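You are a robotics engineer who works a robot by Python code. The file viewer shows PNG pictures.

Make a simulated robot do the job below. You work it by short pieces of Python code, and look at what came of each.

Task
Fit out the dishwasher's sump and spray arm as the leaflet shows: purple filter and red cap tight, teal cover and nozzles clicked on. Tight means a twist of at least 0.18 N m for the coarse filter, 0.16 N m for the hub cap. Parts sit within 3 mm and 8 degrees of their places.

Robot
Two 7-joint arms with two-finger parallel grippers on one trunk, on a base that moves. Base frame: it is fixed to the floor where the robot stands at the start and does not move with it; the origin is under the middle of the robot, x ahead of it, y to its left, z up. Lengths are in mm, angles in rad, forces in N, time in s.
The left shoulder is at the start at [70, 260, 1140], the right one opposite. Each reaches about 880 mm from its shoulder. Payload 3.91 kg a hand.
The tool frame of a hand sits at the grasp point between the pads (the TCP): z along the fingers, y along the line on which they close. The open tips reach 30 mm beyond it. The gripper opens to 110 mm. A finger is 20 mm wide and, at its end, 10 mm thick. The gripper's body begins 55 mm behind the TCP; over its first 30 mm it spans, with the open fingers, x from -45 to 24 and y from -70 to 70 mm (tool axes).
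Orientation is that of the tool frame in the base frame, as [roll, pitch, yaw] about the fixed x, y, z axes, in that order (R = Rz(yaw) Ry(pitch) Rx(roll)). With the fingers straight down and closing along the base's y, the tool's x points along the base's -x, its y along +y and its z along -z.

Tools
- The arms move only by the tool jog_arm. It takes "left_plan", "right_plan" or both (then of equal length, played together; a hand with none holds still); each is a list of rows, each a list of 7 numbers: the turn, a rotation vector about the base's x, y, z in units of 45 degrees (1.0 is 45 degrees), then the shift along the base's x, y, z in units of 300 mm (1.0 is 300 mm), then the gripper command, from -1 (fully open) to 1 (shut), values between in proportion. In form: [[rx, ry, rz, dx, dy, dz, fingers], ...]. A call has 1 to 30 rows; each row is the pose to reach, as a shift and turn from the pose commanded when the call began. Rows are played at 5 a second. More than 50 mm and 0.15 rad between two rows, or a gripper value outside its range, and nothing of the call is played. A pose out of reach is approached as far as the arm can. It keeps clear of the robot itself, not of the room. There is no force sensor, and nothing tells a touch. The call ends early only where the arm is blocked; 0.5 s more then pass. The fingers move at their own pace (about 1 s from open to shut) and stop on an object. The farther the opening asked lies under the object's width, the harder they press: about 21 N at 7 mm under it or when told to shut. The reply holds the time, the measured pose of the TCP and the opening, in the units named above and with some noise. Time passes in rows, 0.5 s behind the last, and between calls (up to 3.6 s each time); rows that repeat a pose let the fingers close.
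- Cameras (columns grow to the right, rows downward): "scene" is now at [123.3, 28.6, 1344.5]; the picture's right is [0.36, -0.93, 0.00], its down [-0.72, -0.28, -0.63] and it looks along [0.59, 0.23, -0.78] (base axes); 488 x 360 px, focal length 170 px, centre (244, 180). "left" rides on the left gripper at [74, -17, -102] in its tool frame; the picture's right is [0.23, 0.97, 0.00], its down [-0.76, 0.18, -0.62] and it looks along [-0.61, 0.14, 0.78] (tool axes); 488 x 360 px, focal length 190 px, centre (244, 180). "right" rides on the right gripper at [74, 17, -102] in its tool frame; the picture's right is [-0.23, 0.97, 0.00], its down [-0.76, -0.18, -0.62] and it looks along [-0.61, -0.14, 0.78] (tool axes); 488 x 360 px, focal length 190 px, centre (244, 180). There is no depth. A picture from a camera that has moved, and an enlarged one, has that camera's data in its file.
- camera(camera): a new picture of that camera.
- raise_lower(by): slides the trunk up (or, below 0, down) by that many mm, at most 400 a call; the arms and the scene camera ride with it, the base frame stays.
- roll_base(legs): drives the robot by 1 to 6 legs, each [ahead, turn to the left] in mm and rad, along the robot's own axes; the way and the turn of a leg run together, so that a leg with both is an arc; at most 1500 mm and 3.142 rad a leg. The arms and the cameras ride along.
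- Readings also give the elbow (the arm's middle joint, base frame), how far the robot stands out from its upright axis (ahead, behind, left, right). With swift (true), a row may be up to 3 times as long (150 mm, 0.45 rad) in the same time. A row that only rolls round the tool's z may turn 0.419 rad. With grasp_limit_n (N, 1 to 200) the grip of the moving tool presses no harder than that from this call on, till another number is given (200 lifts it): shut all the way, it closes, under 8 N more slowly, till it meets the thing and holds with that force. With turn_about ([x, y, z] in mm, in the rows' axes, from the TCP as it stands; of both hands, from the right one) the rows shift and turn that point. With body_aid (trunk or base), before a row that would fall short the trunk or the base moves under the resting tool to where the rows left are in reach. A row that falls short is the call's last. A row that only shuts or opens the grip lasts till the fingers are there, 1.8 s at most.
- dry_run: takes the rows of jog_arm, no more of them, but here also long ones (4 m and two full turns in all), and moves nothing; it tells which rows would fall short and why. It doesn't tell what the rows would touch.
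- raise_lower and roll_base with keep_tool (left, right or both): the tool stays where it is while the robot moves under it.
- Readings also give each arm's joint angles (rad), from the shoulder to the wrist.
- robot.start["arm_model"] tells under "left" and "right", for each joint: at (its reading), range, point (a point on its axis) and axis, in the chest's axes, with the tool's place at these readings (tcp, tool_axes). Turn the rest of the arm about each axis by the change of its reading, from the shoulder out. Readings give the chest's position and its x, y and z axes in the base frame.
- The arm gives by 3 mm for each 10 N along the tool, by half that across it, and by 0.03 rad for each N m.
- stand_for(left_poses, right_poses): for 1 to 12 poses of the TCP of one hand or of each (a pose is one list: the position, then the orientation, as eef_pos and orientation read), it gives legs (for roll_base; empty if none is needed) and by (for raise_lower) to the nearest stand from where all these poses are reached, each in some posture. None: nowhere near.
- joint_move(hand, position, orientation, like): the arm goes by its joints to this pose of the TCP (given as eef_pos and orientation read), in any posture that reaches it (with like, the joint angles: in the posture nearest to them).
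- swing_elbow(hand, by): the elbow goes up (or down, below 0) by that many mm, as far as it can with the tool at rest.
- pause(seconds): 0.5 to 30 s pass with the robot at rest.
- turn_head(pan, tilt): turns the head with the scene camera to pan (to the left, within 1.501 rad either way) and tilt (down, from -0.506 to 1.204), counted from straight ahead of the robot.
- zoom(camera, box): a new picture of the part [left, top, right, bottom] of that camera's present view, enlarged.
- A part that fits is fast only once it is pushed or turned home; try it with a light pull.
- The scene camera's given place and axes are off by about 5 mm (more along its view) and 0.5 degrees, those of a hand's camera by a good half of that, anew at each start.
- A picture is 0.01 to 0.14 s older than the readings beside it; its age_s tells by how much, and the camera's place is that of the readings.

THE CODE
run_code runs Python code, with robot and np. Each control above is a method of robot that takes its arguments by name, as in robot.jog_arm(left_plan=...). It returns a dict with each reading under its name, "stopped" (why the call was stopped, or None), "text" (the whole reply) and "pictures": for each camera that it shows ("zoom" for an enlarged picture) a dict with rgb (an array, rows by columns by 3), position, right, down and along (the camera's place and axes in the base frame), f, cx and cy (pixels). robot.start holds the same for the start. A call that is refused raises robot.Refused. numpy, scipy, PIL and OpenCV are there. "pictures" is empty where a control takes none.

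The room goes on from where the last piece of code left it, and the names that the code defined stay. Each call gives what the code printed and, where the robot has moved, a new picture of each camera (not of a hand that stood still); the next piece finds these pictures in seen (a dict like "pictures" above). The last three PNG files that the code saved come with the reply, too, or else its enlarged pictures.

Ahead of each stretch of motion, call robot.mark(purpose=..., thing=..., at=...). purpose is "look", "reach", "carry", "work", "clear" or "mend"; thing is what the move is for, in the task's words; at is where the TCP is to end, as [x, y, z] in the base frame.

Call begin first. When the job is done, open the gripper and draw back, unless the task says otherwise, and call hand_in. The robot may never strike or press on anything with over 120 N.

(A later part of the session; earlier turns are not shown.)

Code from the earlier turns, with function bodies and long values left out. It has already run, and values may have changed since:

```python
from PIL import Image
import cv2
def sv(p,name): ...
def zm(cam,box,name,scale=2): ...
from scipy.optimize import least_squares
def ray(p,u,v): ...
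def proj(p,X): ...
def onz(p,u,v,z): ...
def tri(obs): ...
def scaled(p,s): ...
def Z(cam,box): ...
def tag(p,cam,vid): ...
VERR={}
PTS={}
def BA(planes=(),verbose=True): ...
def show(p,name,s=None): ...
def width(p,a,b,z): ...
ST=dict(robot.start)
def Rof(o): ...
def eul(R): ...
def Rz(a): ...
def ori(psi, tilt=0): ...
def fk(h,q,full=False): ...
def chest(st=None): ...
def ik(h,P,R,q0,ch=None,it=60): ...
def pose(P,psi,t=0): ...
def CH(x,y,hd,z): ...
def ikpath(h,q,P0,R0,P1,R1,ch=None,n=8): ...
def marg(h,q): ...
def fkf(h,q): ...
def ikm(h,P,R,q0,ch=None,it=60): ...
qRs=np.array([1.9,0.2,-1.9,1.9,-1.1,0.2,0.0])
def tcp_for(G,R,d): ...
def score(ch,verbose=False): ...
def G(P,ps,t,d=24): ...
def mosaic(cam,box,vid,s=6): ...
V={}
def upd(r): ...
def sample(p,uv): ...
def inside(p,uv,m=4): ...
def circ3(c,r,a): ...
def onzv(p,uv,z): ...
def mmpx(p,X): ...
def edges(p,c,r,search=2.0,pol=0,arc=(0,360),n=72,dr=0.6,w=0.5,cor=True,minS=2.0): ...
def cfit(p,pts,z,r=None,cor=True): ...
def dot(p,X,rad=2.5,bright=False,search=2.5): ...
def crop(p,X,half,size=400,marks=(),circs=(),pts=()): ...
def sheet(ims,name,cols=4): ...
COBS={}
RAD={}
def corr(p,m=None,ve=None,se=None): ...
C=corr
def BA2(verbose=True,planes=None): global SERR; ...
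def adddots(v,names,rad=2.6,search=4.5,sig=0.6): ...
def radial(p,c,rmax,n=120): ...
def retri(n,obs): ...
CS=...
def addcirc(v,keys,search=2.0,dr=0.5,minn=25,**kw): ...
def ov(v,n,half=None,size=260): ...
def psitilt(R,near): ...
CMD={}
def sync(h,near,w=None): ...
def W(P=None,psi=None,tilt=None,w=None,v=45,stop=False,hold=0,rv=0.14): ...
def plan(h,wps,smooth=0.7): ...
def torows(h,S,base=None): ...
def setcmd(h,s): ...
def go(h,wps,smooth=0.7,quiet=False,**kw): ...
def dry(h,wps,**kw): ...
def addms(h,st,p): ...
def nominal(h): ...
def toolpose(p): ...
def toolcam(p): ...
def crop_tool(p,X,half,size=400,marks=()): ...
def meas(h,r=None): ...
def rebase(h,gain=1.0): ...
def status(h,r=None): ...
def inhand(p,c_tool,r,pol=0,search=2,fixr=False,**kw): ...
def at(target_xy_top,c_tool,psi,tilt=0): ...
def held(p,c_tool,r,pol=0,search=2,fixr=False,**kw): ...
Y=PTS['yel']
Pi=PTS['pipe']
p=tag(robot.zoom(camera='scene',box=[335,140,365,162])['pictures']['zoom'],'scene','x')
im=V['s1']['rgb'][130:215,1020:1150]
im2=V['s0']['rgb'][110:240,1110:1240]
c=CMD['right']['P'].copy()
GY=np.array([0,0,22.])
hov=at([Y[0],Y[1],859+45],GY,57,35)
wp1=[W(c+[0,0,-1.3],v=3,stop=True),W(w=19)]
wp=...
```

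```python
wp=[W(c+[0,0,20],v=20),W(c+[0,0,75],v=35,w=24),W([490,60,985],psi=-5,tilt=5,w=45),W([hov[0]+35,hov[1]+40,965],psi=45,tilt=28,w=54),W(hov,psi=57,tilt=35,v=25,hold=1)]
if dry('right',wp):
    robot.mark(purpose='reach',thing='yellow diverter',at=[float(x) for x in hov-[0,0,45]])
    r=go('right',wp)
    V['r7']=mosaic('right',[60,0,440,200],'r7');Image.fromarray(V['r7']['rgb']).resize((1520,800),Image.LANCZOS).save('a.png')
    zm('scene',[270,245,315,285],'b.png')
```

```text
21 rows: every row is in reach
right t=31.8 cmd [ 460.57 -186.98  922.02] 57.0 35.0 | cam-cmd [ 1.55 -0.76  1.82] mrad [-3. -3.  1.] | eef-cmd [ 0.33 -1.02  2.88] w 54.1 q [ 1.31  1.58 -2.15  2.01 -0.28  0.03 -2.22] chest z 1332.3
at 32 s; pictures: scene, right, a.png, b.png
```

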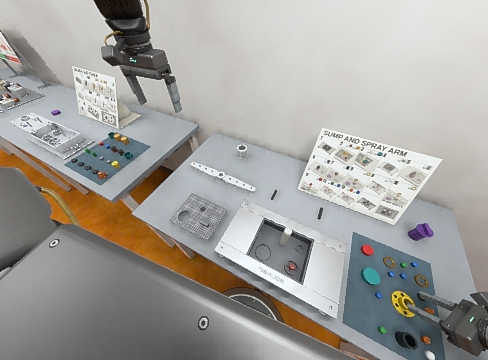

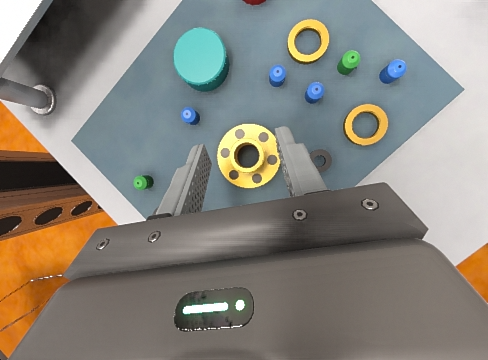

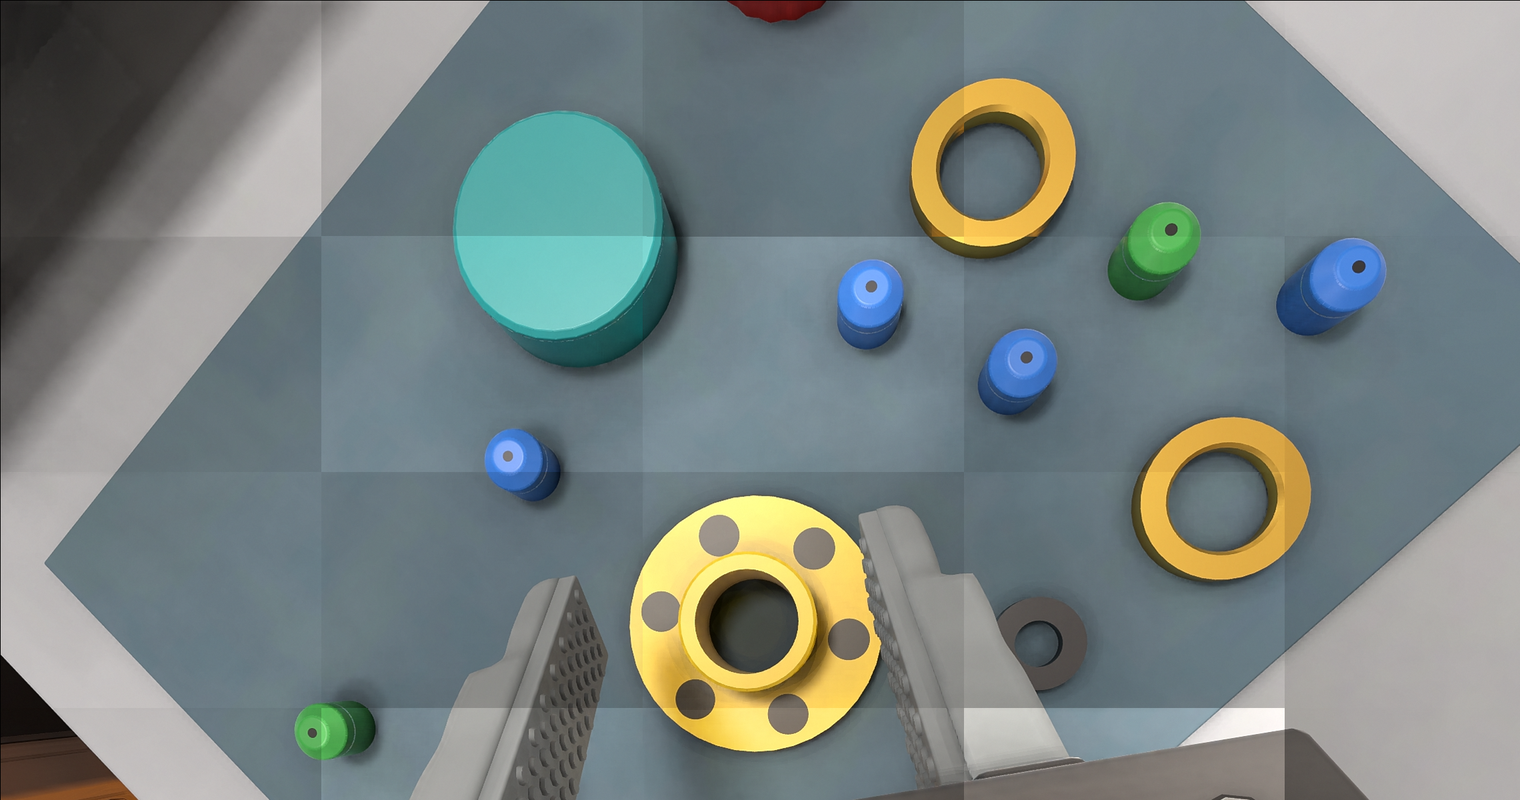

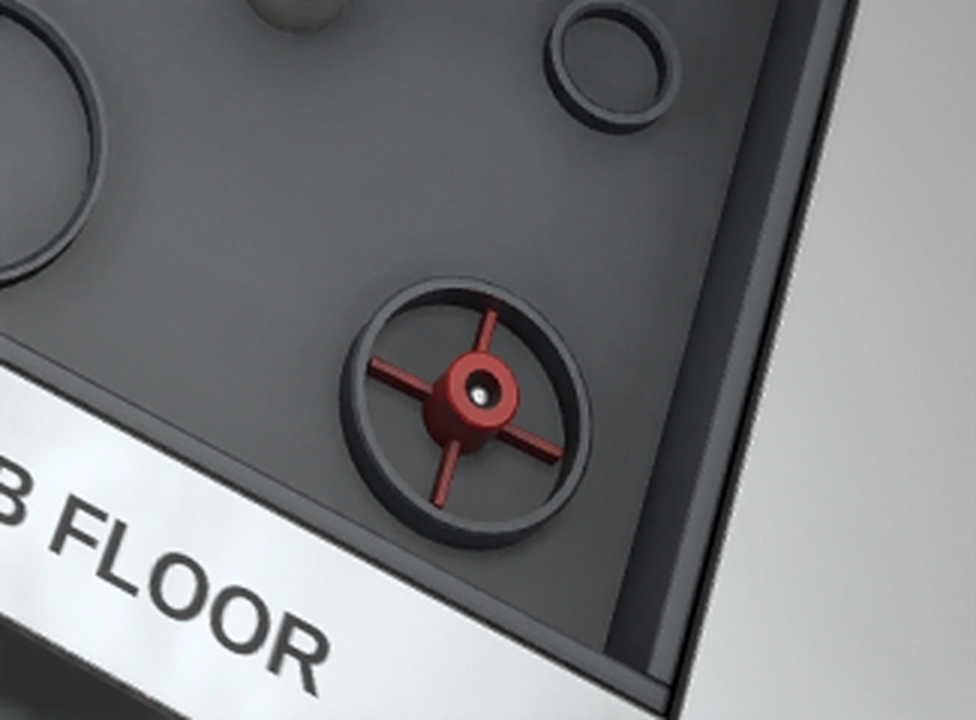

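```python
adddots('r7',['b1','b2','b3','b4','g1','g2'],rad=2.0,search=3,sig=1.0); adddots('r7',['y0','y1','y2'],rad=7,search=3,sig=2)
addcirc('r7',[('yel',0),('yel',1),('w1',1),('w2',1)],search=2)
CS['teal',0]=(25.3,1);RAD['teal',0]=25.3
PTS['teal']=np.array([498.5,-73.5,858.])
print(radial(V['r7'],PTS['teal'],32),radial(V['r2'],PTS['teal'],32))
for it in range(2):
    for v in ('r7','r2','s0','s1','r1'): addcirc(v,[('teal',0)],search=3 if it==0 else .6,dr=1 if it==0 else .2)
    info=BA2(verbose=['teal','yel','w1','w2','b1','b4','pipe','pump','y0','c1'] if it else False)
print({k:v for k,v in VERR.items() if k[0]=='r'})
p=V['r7']
for z in (838,839,840,841): print(z,onz(C(p),45*1.5,563*1.5,z),onz(C(V['s1']),1035,1204,z),onz(C(V['r2']),983*1.5,712*1.5,z))
sheet([ov(v,'teal',size=400) for v in('r7','r2','s0')]+[ov('r7','yel',size=400)],'a.png',4)
```

```text
[(1.0, -0.1), (1.9, 0.0), (2.5, -0.0), (4.3, -0.1), (4.8, -0.0), (5.9, 0.0), (6.4, -0.0), (7.9, -0.0), (8.7, 0.0), (9.4, -0.0), (9.9, 0.0), (11.7, -0.0), (12.3, 0.0), (12.9, -0.0), (14.8, 0.0), (15.8, -0.0), (17.5, 0.0), (18.7, 0.0), (19.7, 0.0), (20.3, -0.0), (21.2, -0.0), (21.9, -0.1), (23.0, -0.1), (23.6, -0.1), (24.2, -0.0), (24.9, -0.0), (25.7, -0.0), (26.4, -0.0), (27.5, 0.1), (28.6, -0.0), (29.1, -0.1), (30.2, 0.1), (31.0, 0.1), (31.5, 0.1)] [(1.0, -0.1), (23.2, -0.1), (24.6, -0.1), (25.2, -0.2), (26.0, -0.1), (26.5, -0.1), (27.2, -0.1), (27.7, -0.6), (28.7, 0.3), (29.3, 0.2), (30.4, 0.2), (30.9, 0.2), (31.7, 0.2)]
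scene [-0.41 -2.56  4.9  -7.29  0.41  1.3 ] [0.65 0.87 1.02 1.22 1.2  1.43]
right [ 1.02  1.33 -0.49 -6.61  5.07 -0.35] [0.4  0.54 1.04 1.11 1.06 1.32]
left [ 0.28 -1.54 -2.29  2.38  0.76 -5.23] [0.98 1.02 1.05 1.77 1.56 1.62]
stand0 [ 0.69  0.46 -0.4 ]
scene [-0.37 -2.57  4.89 -7.32  0.32  1.32] [0.65 0.87 1.02 1.22 1.2  1.43]
right [ 0.99  1.35 -0.47 -6.56  5.18 -0.4 ] [0.4  0.54 1.04 1.11 1.06 1.32]
left [ 0.29 -1.54 -2.31  2.38  0.82 -5.25] [0.98 1.02 1.05 1.77 1.56 1.62]
stand0 [ 0.7   0.47 -0.44]
b1 [ 452.93 -102.19  857.87] [0.3  0.41 0.97]  s0:0.2 r0:0.3 s1:0.3 r1:0.1 r2:0.2 r3:0.3 r7:0.4
b4 [ 620.66 -214.32  857.87] [0.52 0.55 0.98]  s0:0.1 r0:0.2 s1:0.2 r1:0.2 r7:0.2
y0 [ 478.06 -153.06  846.25] [0.4  0.49 1.  ]  s0:0.0 r0:0.0 s1:0.0 r1:0.1 r7:0.1
c1 [505.65 344.21 902.09] [0.7  0.56 1.09]  s0:0.1 r0:0.8 l0:0.1 s1:0.6
pipe [457.02 241.98 985.47] [0.53 0.43 1.11]  s0:0.9 r0:0.2 l0:0.2 s1:0.7
('w1', 0) [ 588.47 -136.    846.63] [0.41 0.48 1.01] 12.59 s0:0.3 s1:0.4 r0:0.4 r1:0.4
('w1', 1) [ 588.47 -136.    846.63] [0.41 0.48 1.01] 19.5 s0:0.2 s1:0.2 r0:0.2 r1:0.1 r7:0.1
('w2', 0) [ 573.01 -234.96  846.62] [0.49 0.55 1.02] 12.31 s0:0.5 s1:0.4 r0:0.3 r1:0.4
('w2', 1) [ 573.01 -234.96  846.62] [0.49 0.55 1.02] 19.51 s0:0.2 s1:0.1 r0:0.2 r1:0.1 r7:0.1
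('yel', 0) [ 468.47 -176.69  864.46] [0.36 0.48 0.98] 12.64 s0:0.2 s1:0.2 r0:0.2 r1:0.1 r7:0.3
('yel', 1) [ 468.47 -176.69  864.46] [0.36 0.48 0.98] 16.72 s0:0.4 s1:0.3 r0:0.4 r1:0.3 r7:0.7
('pump', 0) [391.44 183.18 869.44] [0.34 0.33 0.95] 20.88 s0:0.1 s1:0.0 r0:0.1 r1:0.1 r4:0.1
('pump', 1) [391.44 183.18 869.44] [0.34 0.33 0.95] 22.61 s0:0.1 s1:0.1 r0:0.1 r1:0.1 r4:0.1
('teal', 0) [500.65 -72.81 859.23] [0.32 0.4  1.  ] 26.41 r7:0.3 r2:0.4 s0:0.3 s1:0.2 r1:0.1
{'r0': array([-0.07, -0.21,  0.46,  0.36, -0.56,  0.59]), 'r1': array([ 0.23,  0.15, -0.2 , -0.65,  1.04, -0.15]), 'r2': array([ 0.04,  0.15, -0.15, -0.04,  0.24, -0.64]), 'r3': array([ 0.27, -0.21, -0.22,  0.2 ,  0.12,  0.49]), 'r4': array([-0.18,  0.09, -0.06, -0.08, -0.25, -0.2 ]), 'r7': array([-0.25,  0.06,  0.16, -0.32, -0.17, -0.12])}
838 [322.08  -8.04 838.  ] [324.61 -10.85 838.  ] [321.84  -8.58 838.  ]
839 [322.81  -8.93 839.  ] [324.42 -10.45 839.  ] [322.44  -9.1  839.  ]
840 [323.54  -9.82 840.  ] [324.23 -10.05 840.  ] [323.03  -9.63 840.  ]
841 [324.27 -10.71 841.  ] [324.04  -9.64 841.  ] [323.63 -10.15 841.  ]
at 32 s; pictures: a.png
```

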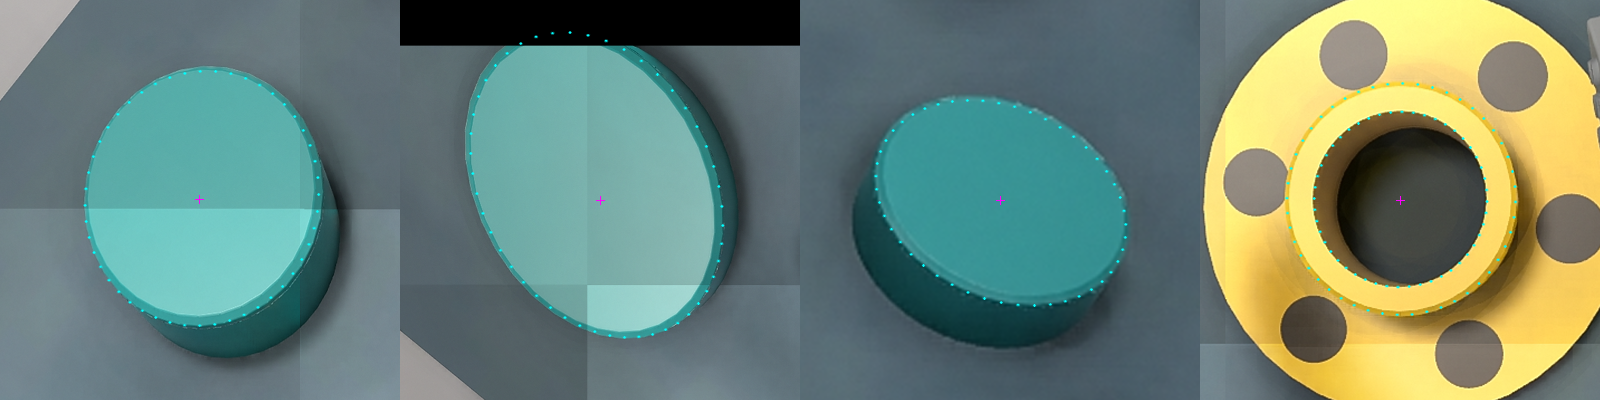

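```python
for k in [('yel',1),('w1',0),('w2',0),('teal',0),('imp',1),('seat',0),('fring',0),('blk',0)]: COBS.pop(k,None)
addcirc('r7',[('yel',0)],search=1,dr=.2)
info=BA2(verbose=['yel','y0','pipe','pump','b1'])
Y=PTS['yel'].copy(); zg=PTS['y0'][2]+14.2
rebase('right',0.7)
r=go('right',[W(at([Y[0],Y[1],zg+15],GY,57,35),v=18),W(at([Y[0],Y[1],zg],GY,57,35),w=48,v=8,stop=True),W(w=0)])
V['r8']=mosaic('right',[170,90,330,209],'r8');Image.fromarray(V['r8']['rgb']).save('a.png')
P,R=toolpose(V['r8']); IH=held(V['r8'],R.T@(Y-P),12.6,pol=-1)
```

```text
scene [-0.4  -2.65  4.86 -7.59  0.18  1.07] [0.67 0.89 1.03 1.26 1.22 1.45]
right [ 1.04  1.43 -0.48 -6.17  5.22 -0.63] [0.41 0.55 1.05 1.14 1.08 1.36]
left [ 0.41 -1.61 -2.27  2.62  0.98 -5.39] [0.99 1.03 1.06 1.79 1.56 1.63]
stand0 [ 0.77  0.39 -0.32]
b1 [ 452.91 -102.22  857.91] [0.31 0.41 0.98]  s0:0.0 r0:0.2 s1:0.2 r1:0.0 r2:0.3 r3:0.3 r7:0.2
y0 [ 478.09 -153.04  846.28] [0.41 0.5  1.01]  s0:0.0 r0:0.0 s1:0.0 r1:0.1 r7:0.1
pipe [456.99 242.03 985.37] [0.53 0.43 1.12]  s0:0.9 r0:0.2 l0:0.2 s1:0.7
('yel', 0) [ 468.46 -176.6   865.06] [0.37 0.49 1.  ] 12.61 s0:0.0 s1:0.0 r0:0.1 r1:0.1 r7:0.1
('pump', 0) [391.37 183.18 869.41] [0.35 0.33 0.96] 20.88 s0:0.1 s1:0.0 r0:0.1 r1:0.1 r4:0.1
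('pump', 1) [391.37 183.18 869.41] [0.35 0.33 0.96] 22.61 s0:0.1 s1:0.1 r0:0.0 r1:0.1 r4:0.1
right t=33.9 cmd [ 461.59 -187.19  878.5 ] 57.0 35.0 | cam-cmd [1.08 1.83 0.27] mrad [ 4. -0.  3.] | eef-cmd [ 1.61  2.29 -0.1 ] w 32.7 q [ 1.2   1.46 -2.21  1.9  -0.1   0.05 -2.23] chest z 1332.3
held [ 0.83 -0.18 17.36] r 12.67 err 0.02 72 world [ 468.29 -176.27  865.06]
at 34 s; pictures: scene, right, a.png
```

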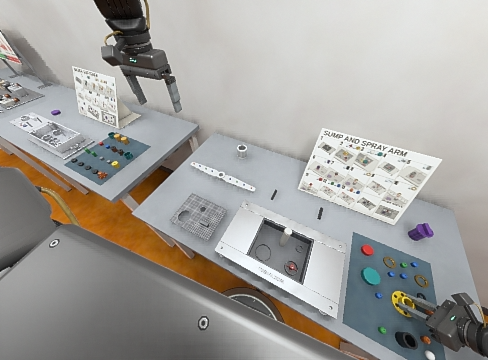

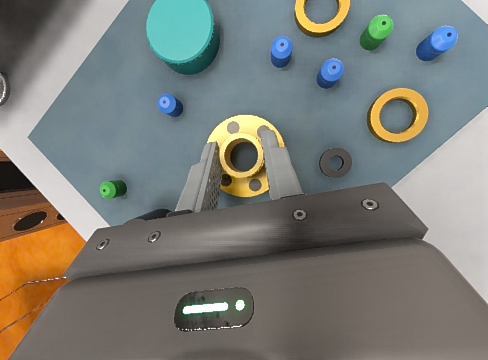

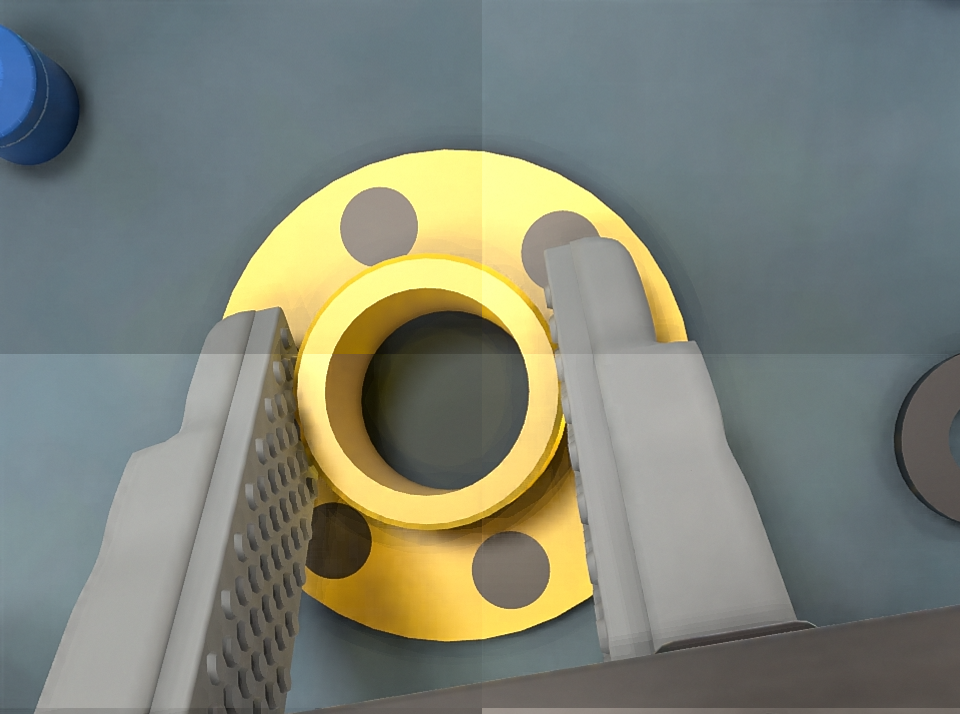

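```python
Pi=PTS['pipe'].copy(); c=CMD['right']['P'].copy()
hov=at([Pi[0],Pi[1],Pi[2]+24+10],IH,80.5,35)
wp=[W(c+[0,0,40],v=25),W([500,-110,990],psi=70),W([515,90,1052],psi=80.5),W(hov+[5,-10,18],v=35),W(hov,v=15,hold=1)]
if dry('right',wp):
    robot.mark(purpose='carry',thing='yellow diverter',at=[float(x) for x in at([Pi[0],Pi[1],879.5],IH,80.5,35)])
    r=go('right',wp)
    V['r9']=mosaic('right',[85,30,405,209],'r9');Image.fromarray(V['r9']['rgb']).save('a.png')
```

```text
17 rows: every row is in reach
right t=37.6 cmd [ 455.41  231.51 1033.11] 80.5 35.0 | cam-cmd [ 1.8  -0.13 -2.19] mrad [ 6.  3. -2.] | eef-cmd [ 1.29  0.99 -2.61] w 32.7 q [ 1.5   0.48 -1.85  2.31 -0.77 -0.52 -1.27] chest z 1331.7
at 38 s; pictures: scene, right, a.png
```

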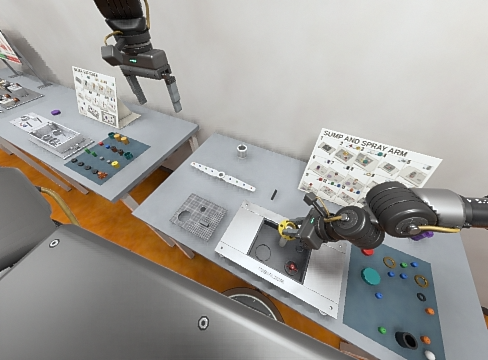

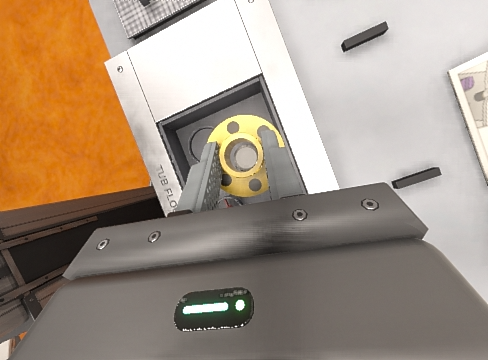

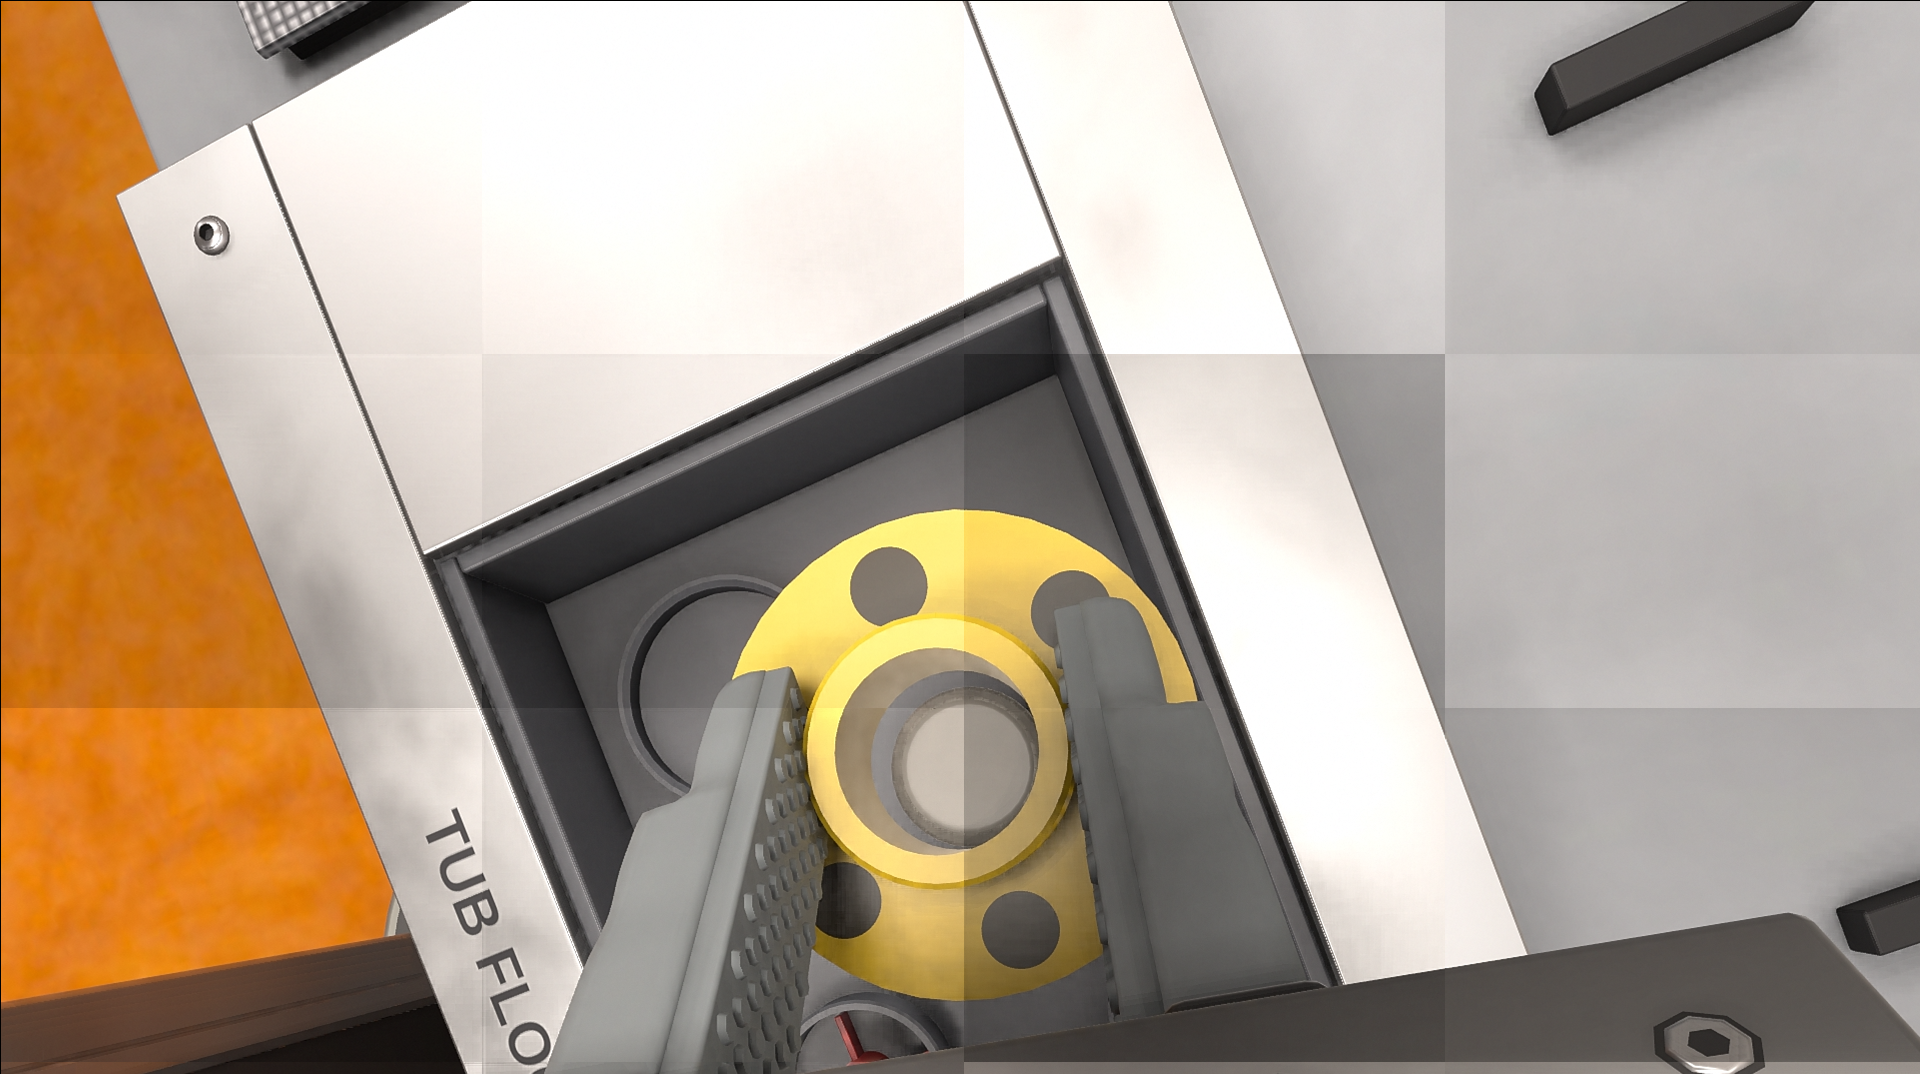

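```python
p=V['r9']; P,R=toolpose(p)
IH=held(p,IH,12.65,pol=0); top=P+R@IH
pts=edges(p,top-[0,0,24],12.6,search=1.5,pol=0,arc=(90,260),dr=.3); print('bore bottom',cfit(p,pts,top[2]-24),cfit(p,pts,top[2]-24,12.65))
print(radial(p,Pi,14))
pts=edges(p,Pi,9.8,search=2.5,pol=1,dr=.8); print('pipe flat',cfit(p,pts,Pi[2]),Pi)
pts2=edges(p,Pi-[0,0,2],11.6,search=2.5,pol=0,dr=.5,arc=(60,250)); print('pipe outer',cfit(p,pts2,Pi[2]-2))
sheet([crop(p,Pi,18,800,marks=[Pi],pts=np.vstack([pts,pts2]))],'a.png',1)
print(onz(C(p),1060,258,902),PTS['c1'],onz(C(p),424,554,902),PTS['c2'])
```

```text
held [ 0.84 -0.15 17.37] r 12.68 err 0.02 70 world [ 458.8   241.98 1017.23]
bore bottom (array([458.6 , 242.14,  12.77]), 0.02150075901824522, 72) (array([458.45, 242.16,  12.65]), 0.035041331477402515, 72)
[(1.6, -0.1), (2.1, -0.2), (7.1, -0.2), (8.2, -0.7), (8.7, -0.7), (9.3, -0.8), (10.3, -0.5), (11.0, -0.7), (12.0, 0.4), (12.8, 0.1)]
pipe flat (array([458.86, 241.4 ,   9.36]), 0.02095537292365357, 71) [456.99 242.03 985.37]
pipe outer (array([458.83, 241.45,  12.03]), 0.027198425169071783, 69)
[506.93 342.82 902.  ] [505.56 344.28 902.  ] [347.44 340.02 902.  ] [345.38 340.48 901.99]
at 38 s; pictures: a.png
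```

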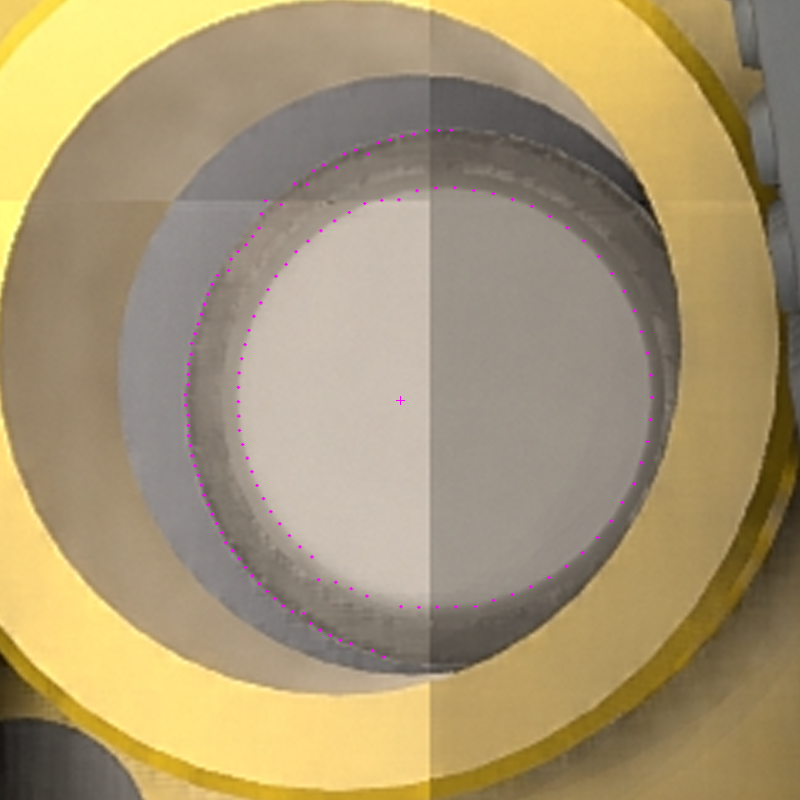

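```python
c=CMD['right']['P'].copy()+[0.0,-0.6,0]
wp=[W(c+[0,0,-5],v=4),W(c+[0,0,-22],v=6),W(c+[0,0,-112],v=14)]
if dry('right',wp):
    r=go('right',wp)
    V['r10']=mosaic('right',[120,60,360,209],'r10');Image.fromarray(V['r10']['rgb']).save('a.png')
    zm('scene',[255,205,345,275],'b.png')
```

```text
13 rows: every row is in reach
right t=40.5 cmd [455.41 230.91 921.11] 80.5 35.0 | cam-cmd [-0.19  0.75 -0.79] mrad [ 6. -1.  1.] | eef-cmd [ 0.99 -0.51 -0.41] w 32.7 q [ 1.21  0.5  -1.9   2.1  -0.56 -0.59 -1.68] chest z 1331.4
at 41 s; pictures: scene, right, a.png, b.png
```

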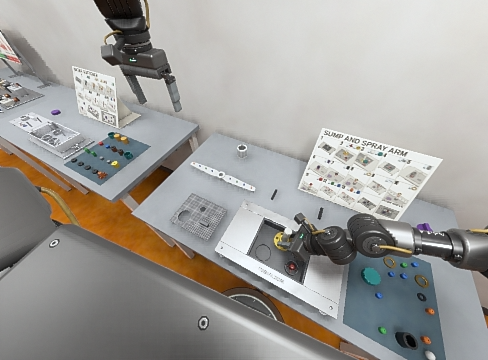

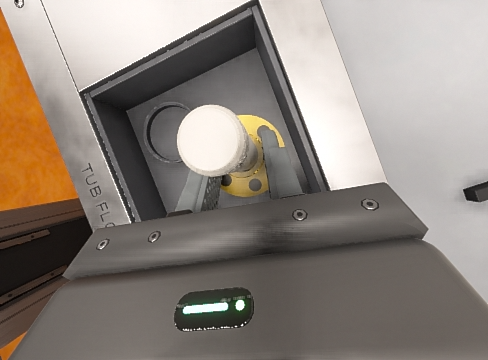

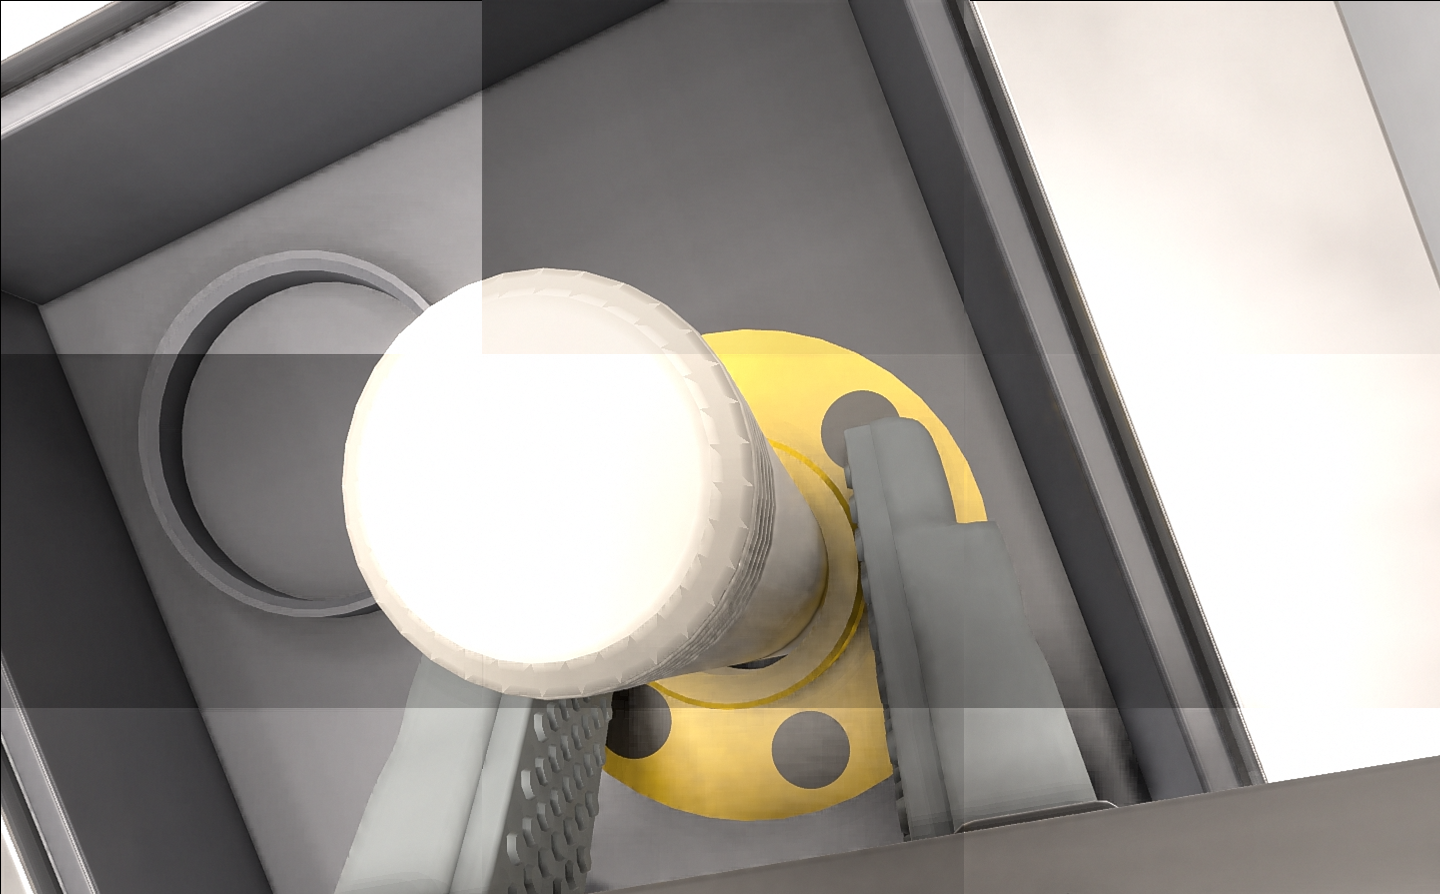

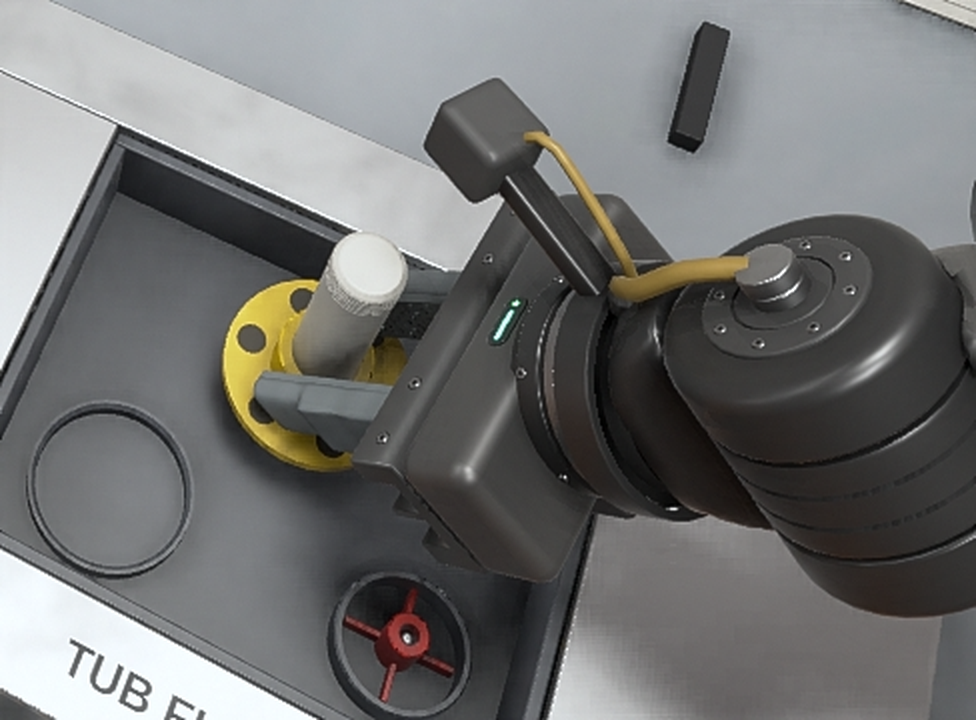

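```python
c=CMD['right']['P'].copy()+[0.3,0,0]
r=go('right',[W(c+[0,0,-20],v=10),W(c+[0,0,-26.5],v=4)])
V['r11']=mosaic('right',[200,100,300,209],'r11');Image.fromarray(V['r11']['rgb']).save('a.png')
def ballfit(p,X,r0=10):
    q=corr(p); d=(X-q['position']);D=np.linalg.norm(d);d/=D
    e1=np.cross(d,[0,1,.3]);e1/=np.linalg.norm(e1);e2=np.cross(d,e1);a=np.linspace(0,2*np.pi,60,endpoint=False);t=np.arange(4,17,0.08)
    XX=X+t[None,:,None]*(np.cos(a)[:,None,None]*e1+np.sin(a)[:,None,None]*e2)
    uv=proj(q,XX);I=sample(p,uv);S=I[...,0]; g=-np.gradient(S,axis=1); i=g.argmax(1); ok=inside(p,uv).all(1)
    xy=np.stack([t[i]*np.cos(a),t[i]*np.sin(a)],1)[ok]
    s=least_squares(lambda x:np.linalg.norm(xy-x[:2],axis=1)-x[2],[0,0,r0],loss='cauchy',f_scale=.2).x
    return proj(q,X+s[0]*e1+s[1]*e2),s[2]
B=np.array([365,-235,851.])
for it in range(2):
    ob=[(v,*ballfit(V[v],B)) for v in('s0','r0','r1','r2')]; B,e=tri([(C(V[v]),*uv) for v,uv,_ in ob]); print(B,e,[round(o[2],2) for o in ob])
PTS['ball']=B; print(PTS['o1'],PTS['seat'],PTS['blk'])
```

```text
right t=42.1 cmd [455.71 230.91 894.61] 80.5 35.0 | cam-cmd [-0.29  1.15  0.49] mrad [1. 1. 0.] | eef-cmd [0.39 1.09 1.39] w 32.7 q [ 1.15  0.5  -1.91  2.04 -0.5  -0.58 -1.76] chest z 1331.4
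[ 364.26 -232.58  851.12] [0.  0.2 0.1 0.2] [np.float64(9.96), np.float64(9.93), np.float64(9.92), np.float64(10.01)]
[ 364.25 -232.61  851.04] [0.  0.2 0.1 0.2] [np.float64(9.94), np.float64(9.92), np.float64(9.94), np.float64(9.97)]
[ 397.82 -227.04  857.65] [471.37 176.78 863.51] [ 367.43 -170.6   874.97]
at 42 s; pictures: scene, right, a.png
```

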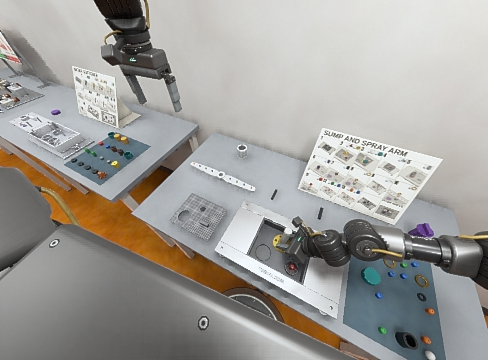

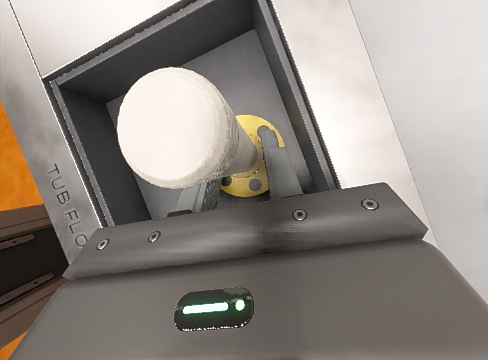

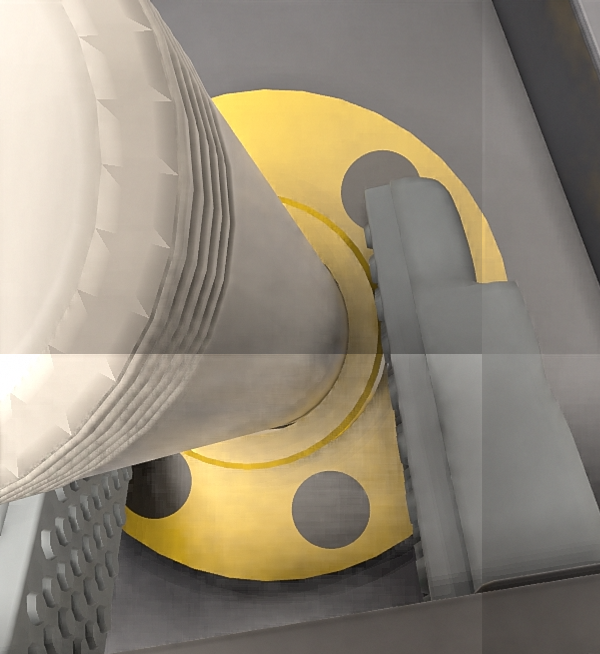

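```python
c=CMD['right']['P'].copy()
r=go('right',[W(c+[0,0,-1.6],v=3,stop=True),W(w=48)],quiet=True)
zt=ori(80.5,35)[:,2]
hov=np.array([B[0],B[1],B[2]+25+40])
wp=[W(c-zt*25+[0,0,5],v=20),W(c-zt*95+[10,0,10],v=35),W([490,10,985],psi=55,tilt=14,w=40),W([420,-190,965],psi=20,tilt=2,w=34),W(hov+[0,0,20],psi=10,tilt=0,v=30),W(hov,v=20,hold=1)]
if dry('right',wp):
    robot.mark(purpose='reach',thing='white ball',at=[float(B[0]),float(B[1]),876])
    r=go('right',wp)
    V['r12']=mosaic('right',[160,20,320,170],'r12');Image.fromarray(V['r12']['rgb']).save('a.png')
    uv,rr=ballfit(V['r12'],B); print(onz(C(V['r12']),*uv,B[2]),rr)
    zm('scene',[250,220,320,280],'b.png')
```

```text
19 rows: every row is in reach
right t=46.7 cmd [ 364.25 -232.61  916.04] 10.0 0.0 | cam-cmd [-0.42  0.85 -0.54] mrad [-3.  1.  4.] | eef-cmd [ 0.85 -0.19 -0.24] w 33.9 q [ 1.53  1.54 -2.25  2.24 -0.97 -0.42 -1.06] chest z 1329.9
[ 363.47 -232.19  851.04] 9.997191458345808
at 47 s; pictures: scene, right, a.png, b.png
```

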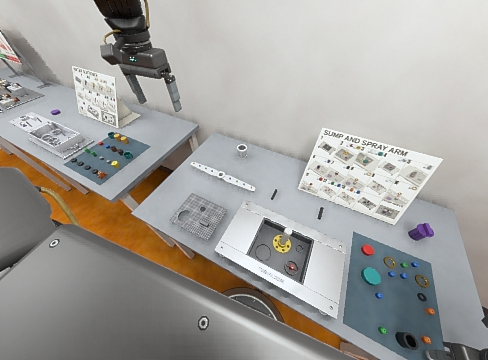

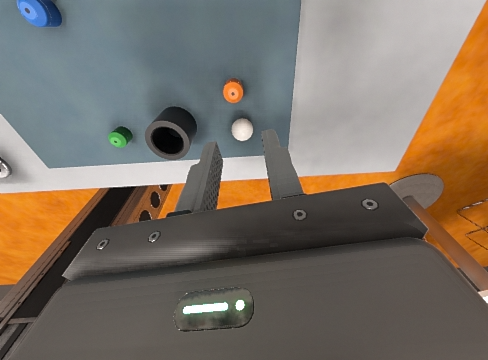

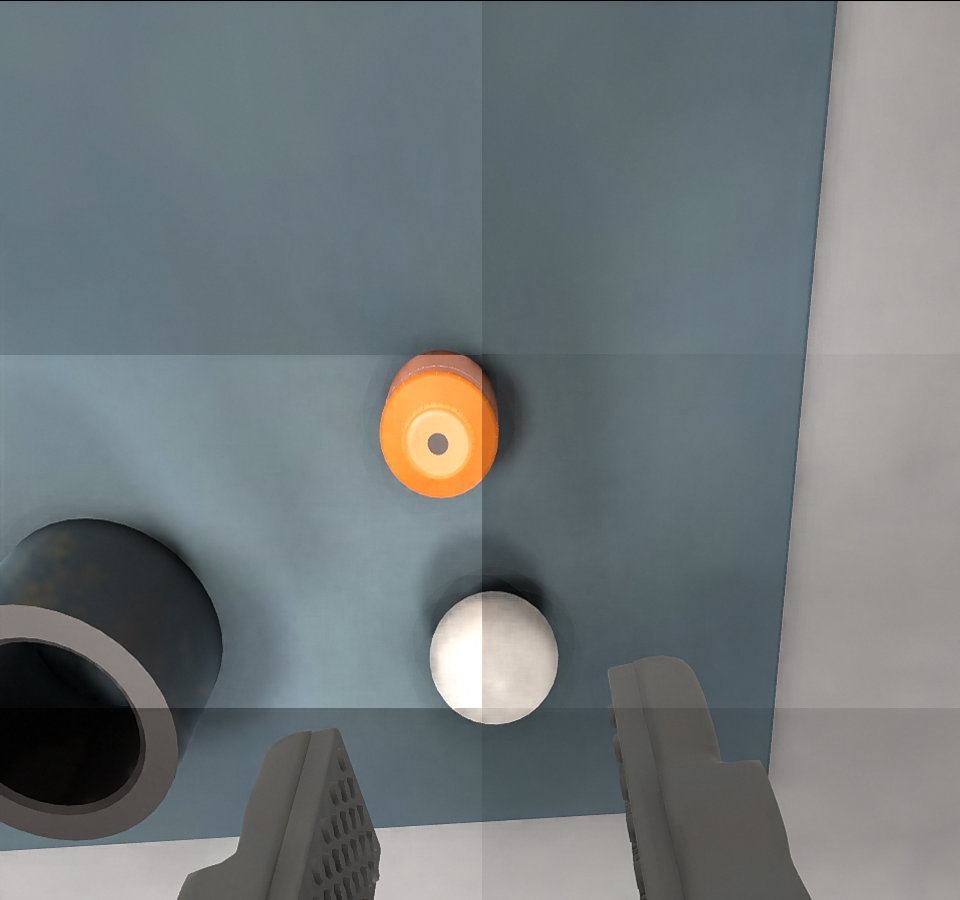

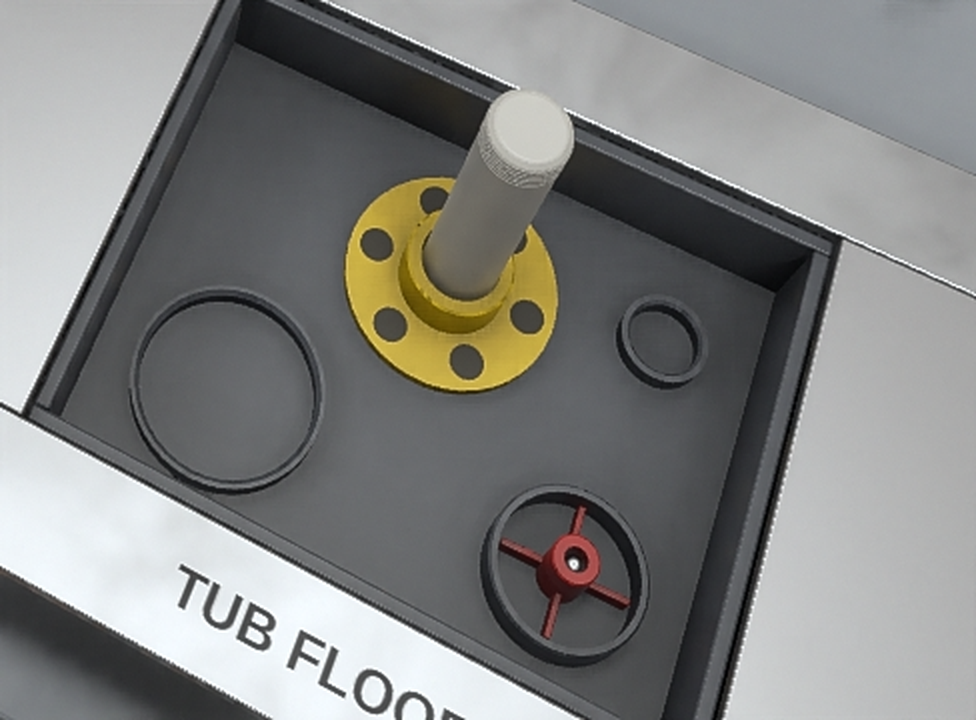

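```python
r=go('right',[W([364.1,-232.9,890],v=18),W([364.1,-232.9,876.3],w=30,v=8,stop=True),W(w=0)])
V['r13']=mosaic('right',[200,120,281,180],'r13');p=V['r13'];P,R=toolpose(p)
uv,rr=ballfit(p,B);IH=R.T@(onz(C(p),*uv,B[2])-P);print(IH,rr)
Se=PTS['seat'].copy(); hov=at([Se[0],Se[1],912],IH,-78)
wp=[W([364,-233,915],v=25),W([440,-150,970],psi=-18),W([480,60,980],psi=-62),W([hov[0],hov[1]-5,970],psi=-78,v=35),W(hov,v=20,hold=1)]
if 15<ST['right_gripper_width']<21 and dry('right',wp):
    robot.mark(purpose='carry',thing='white ball',at=[float(Se[0]),float(Se[1]),894])
    r=go('right',wp)
    V['r14']=mosaic('right',[160,60,320,179],'r14');Image.fromarray(V['r14']['rgb']).save('a.png')
```

```text
right t=48.7 cmd [ 364.1 -232.9  876.3] 10.0 0.0 | cam-cmd [ 0.7   1.23 -0.42] mrad [-3.  1. -4.] | eef-cmd [ 1.3  0.2 -0.1] w 18.4 q [ 1.32  1.46 -2.19  2.14 -0.8  -0.46 -1.12] chest z 1329.6
[-1.23 -0.5  24.84] 9.999313172532805
19 rows: every row is in reach
right t=52.9 cmd [471.14 175.48 936.84] -78.0 0.0 | cam-cmd [ 0.08  1.32 -0.35] mrad [ 4. -1.  6.] | eef-cmd [-0.24  0.82 -0.64] w 18.4 q [ 1.5   0.2  -1.99  2.   -1.2  -0.24  1.68] chest z 1331.2
at 53 s; pictures: scene, right, a.png
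```

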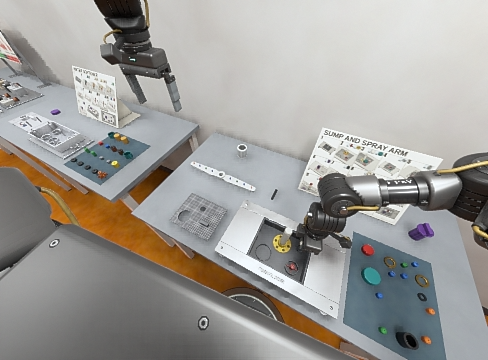

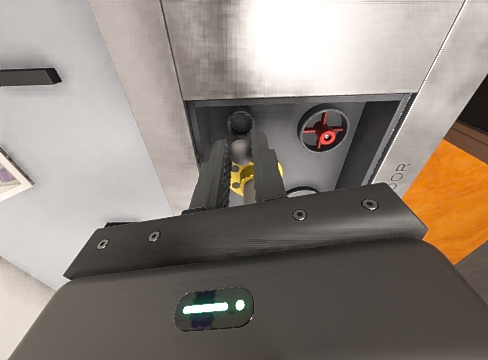

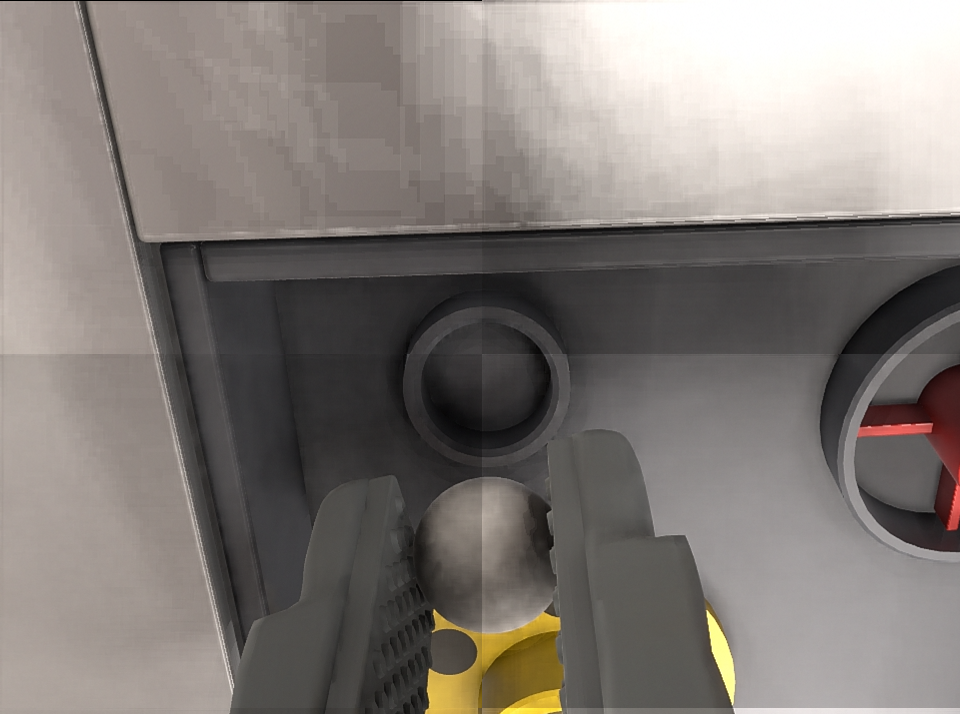

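```python
p=V['r14'];P,R=toolpose(p)
pts=edges(p,Se,13.45,pol=1,search=2); x,e,n=cfit(p,pts,Se[2]); print(x,e,n,Se,'ball',P+R@IH)
d=x[:2]-(P+R@IH)[:2]; print(d)
Image.fromarray(crop(p,P+R@IH,25,700,marks=[P+R@IH],pts=pts)).save('b.png')
c=CMD['right']['P'].copy()+np.r_[d*0.8,0]
r=go('right',[W([c[0],c[1],908],v=14),W([c[0],c[1],895.3],v=6)])
V['r15']=mosaic('right',[200,110,281,185],'r15');p=V['r15'];Image.fromarray(p['rgb']).resize((972,900)).save('a.png')
P,R=toolpose(p);print(P+R@IH)
```

```text
[472.31 176.4   13.48] 0.02288125900804161 72 [471.37 176.78 863.51] ball [471.47 178.21 911.66]
[ 0.85 -1.81]
right t=54.4 cmd [471.81 174.04 895.3 ] -78.0 0.0 | cam-cmd [-0.04  3.37 -0.62] mrad [-2. -6. -0.] | eef-cmd [2.19 2.16 0.1 ] w 18.4 q [ 1.42  0.18 -2.05  1.91 -1.14 -0.3   1.62] chest z 1331.8
[472.15 178.66 869.85]
at 54 s; pictures: scene, right, b.png, a.png
```

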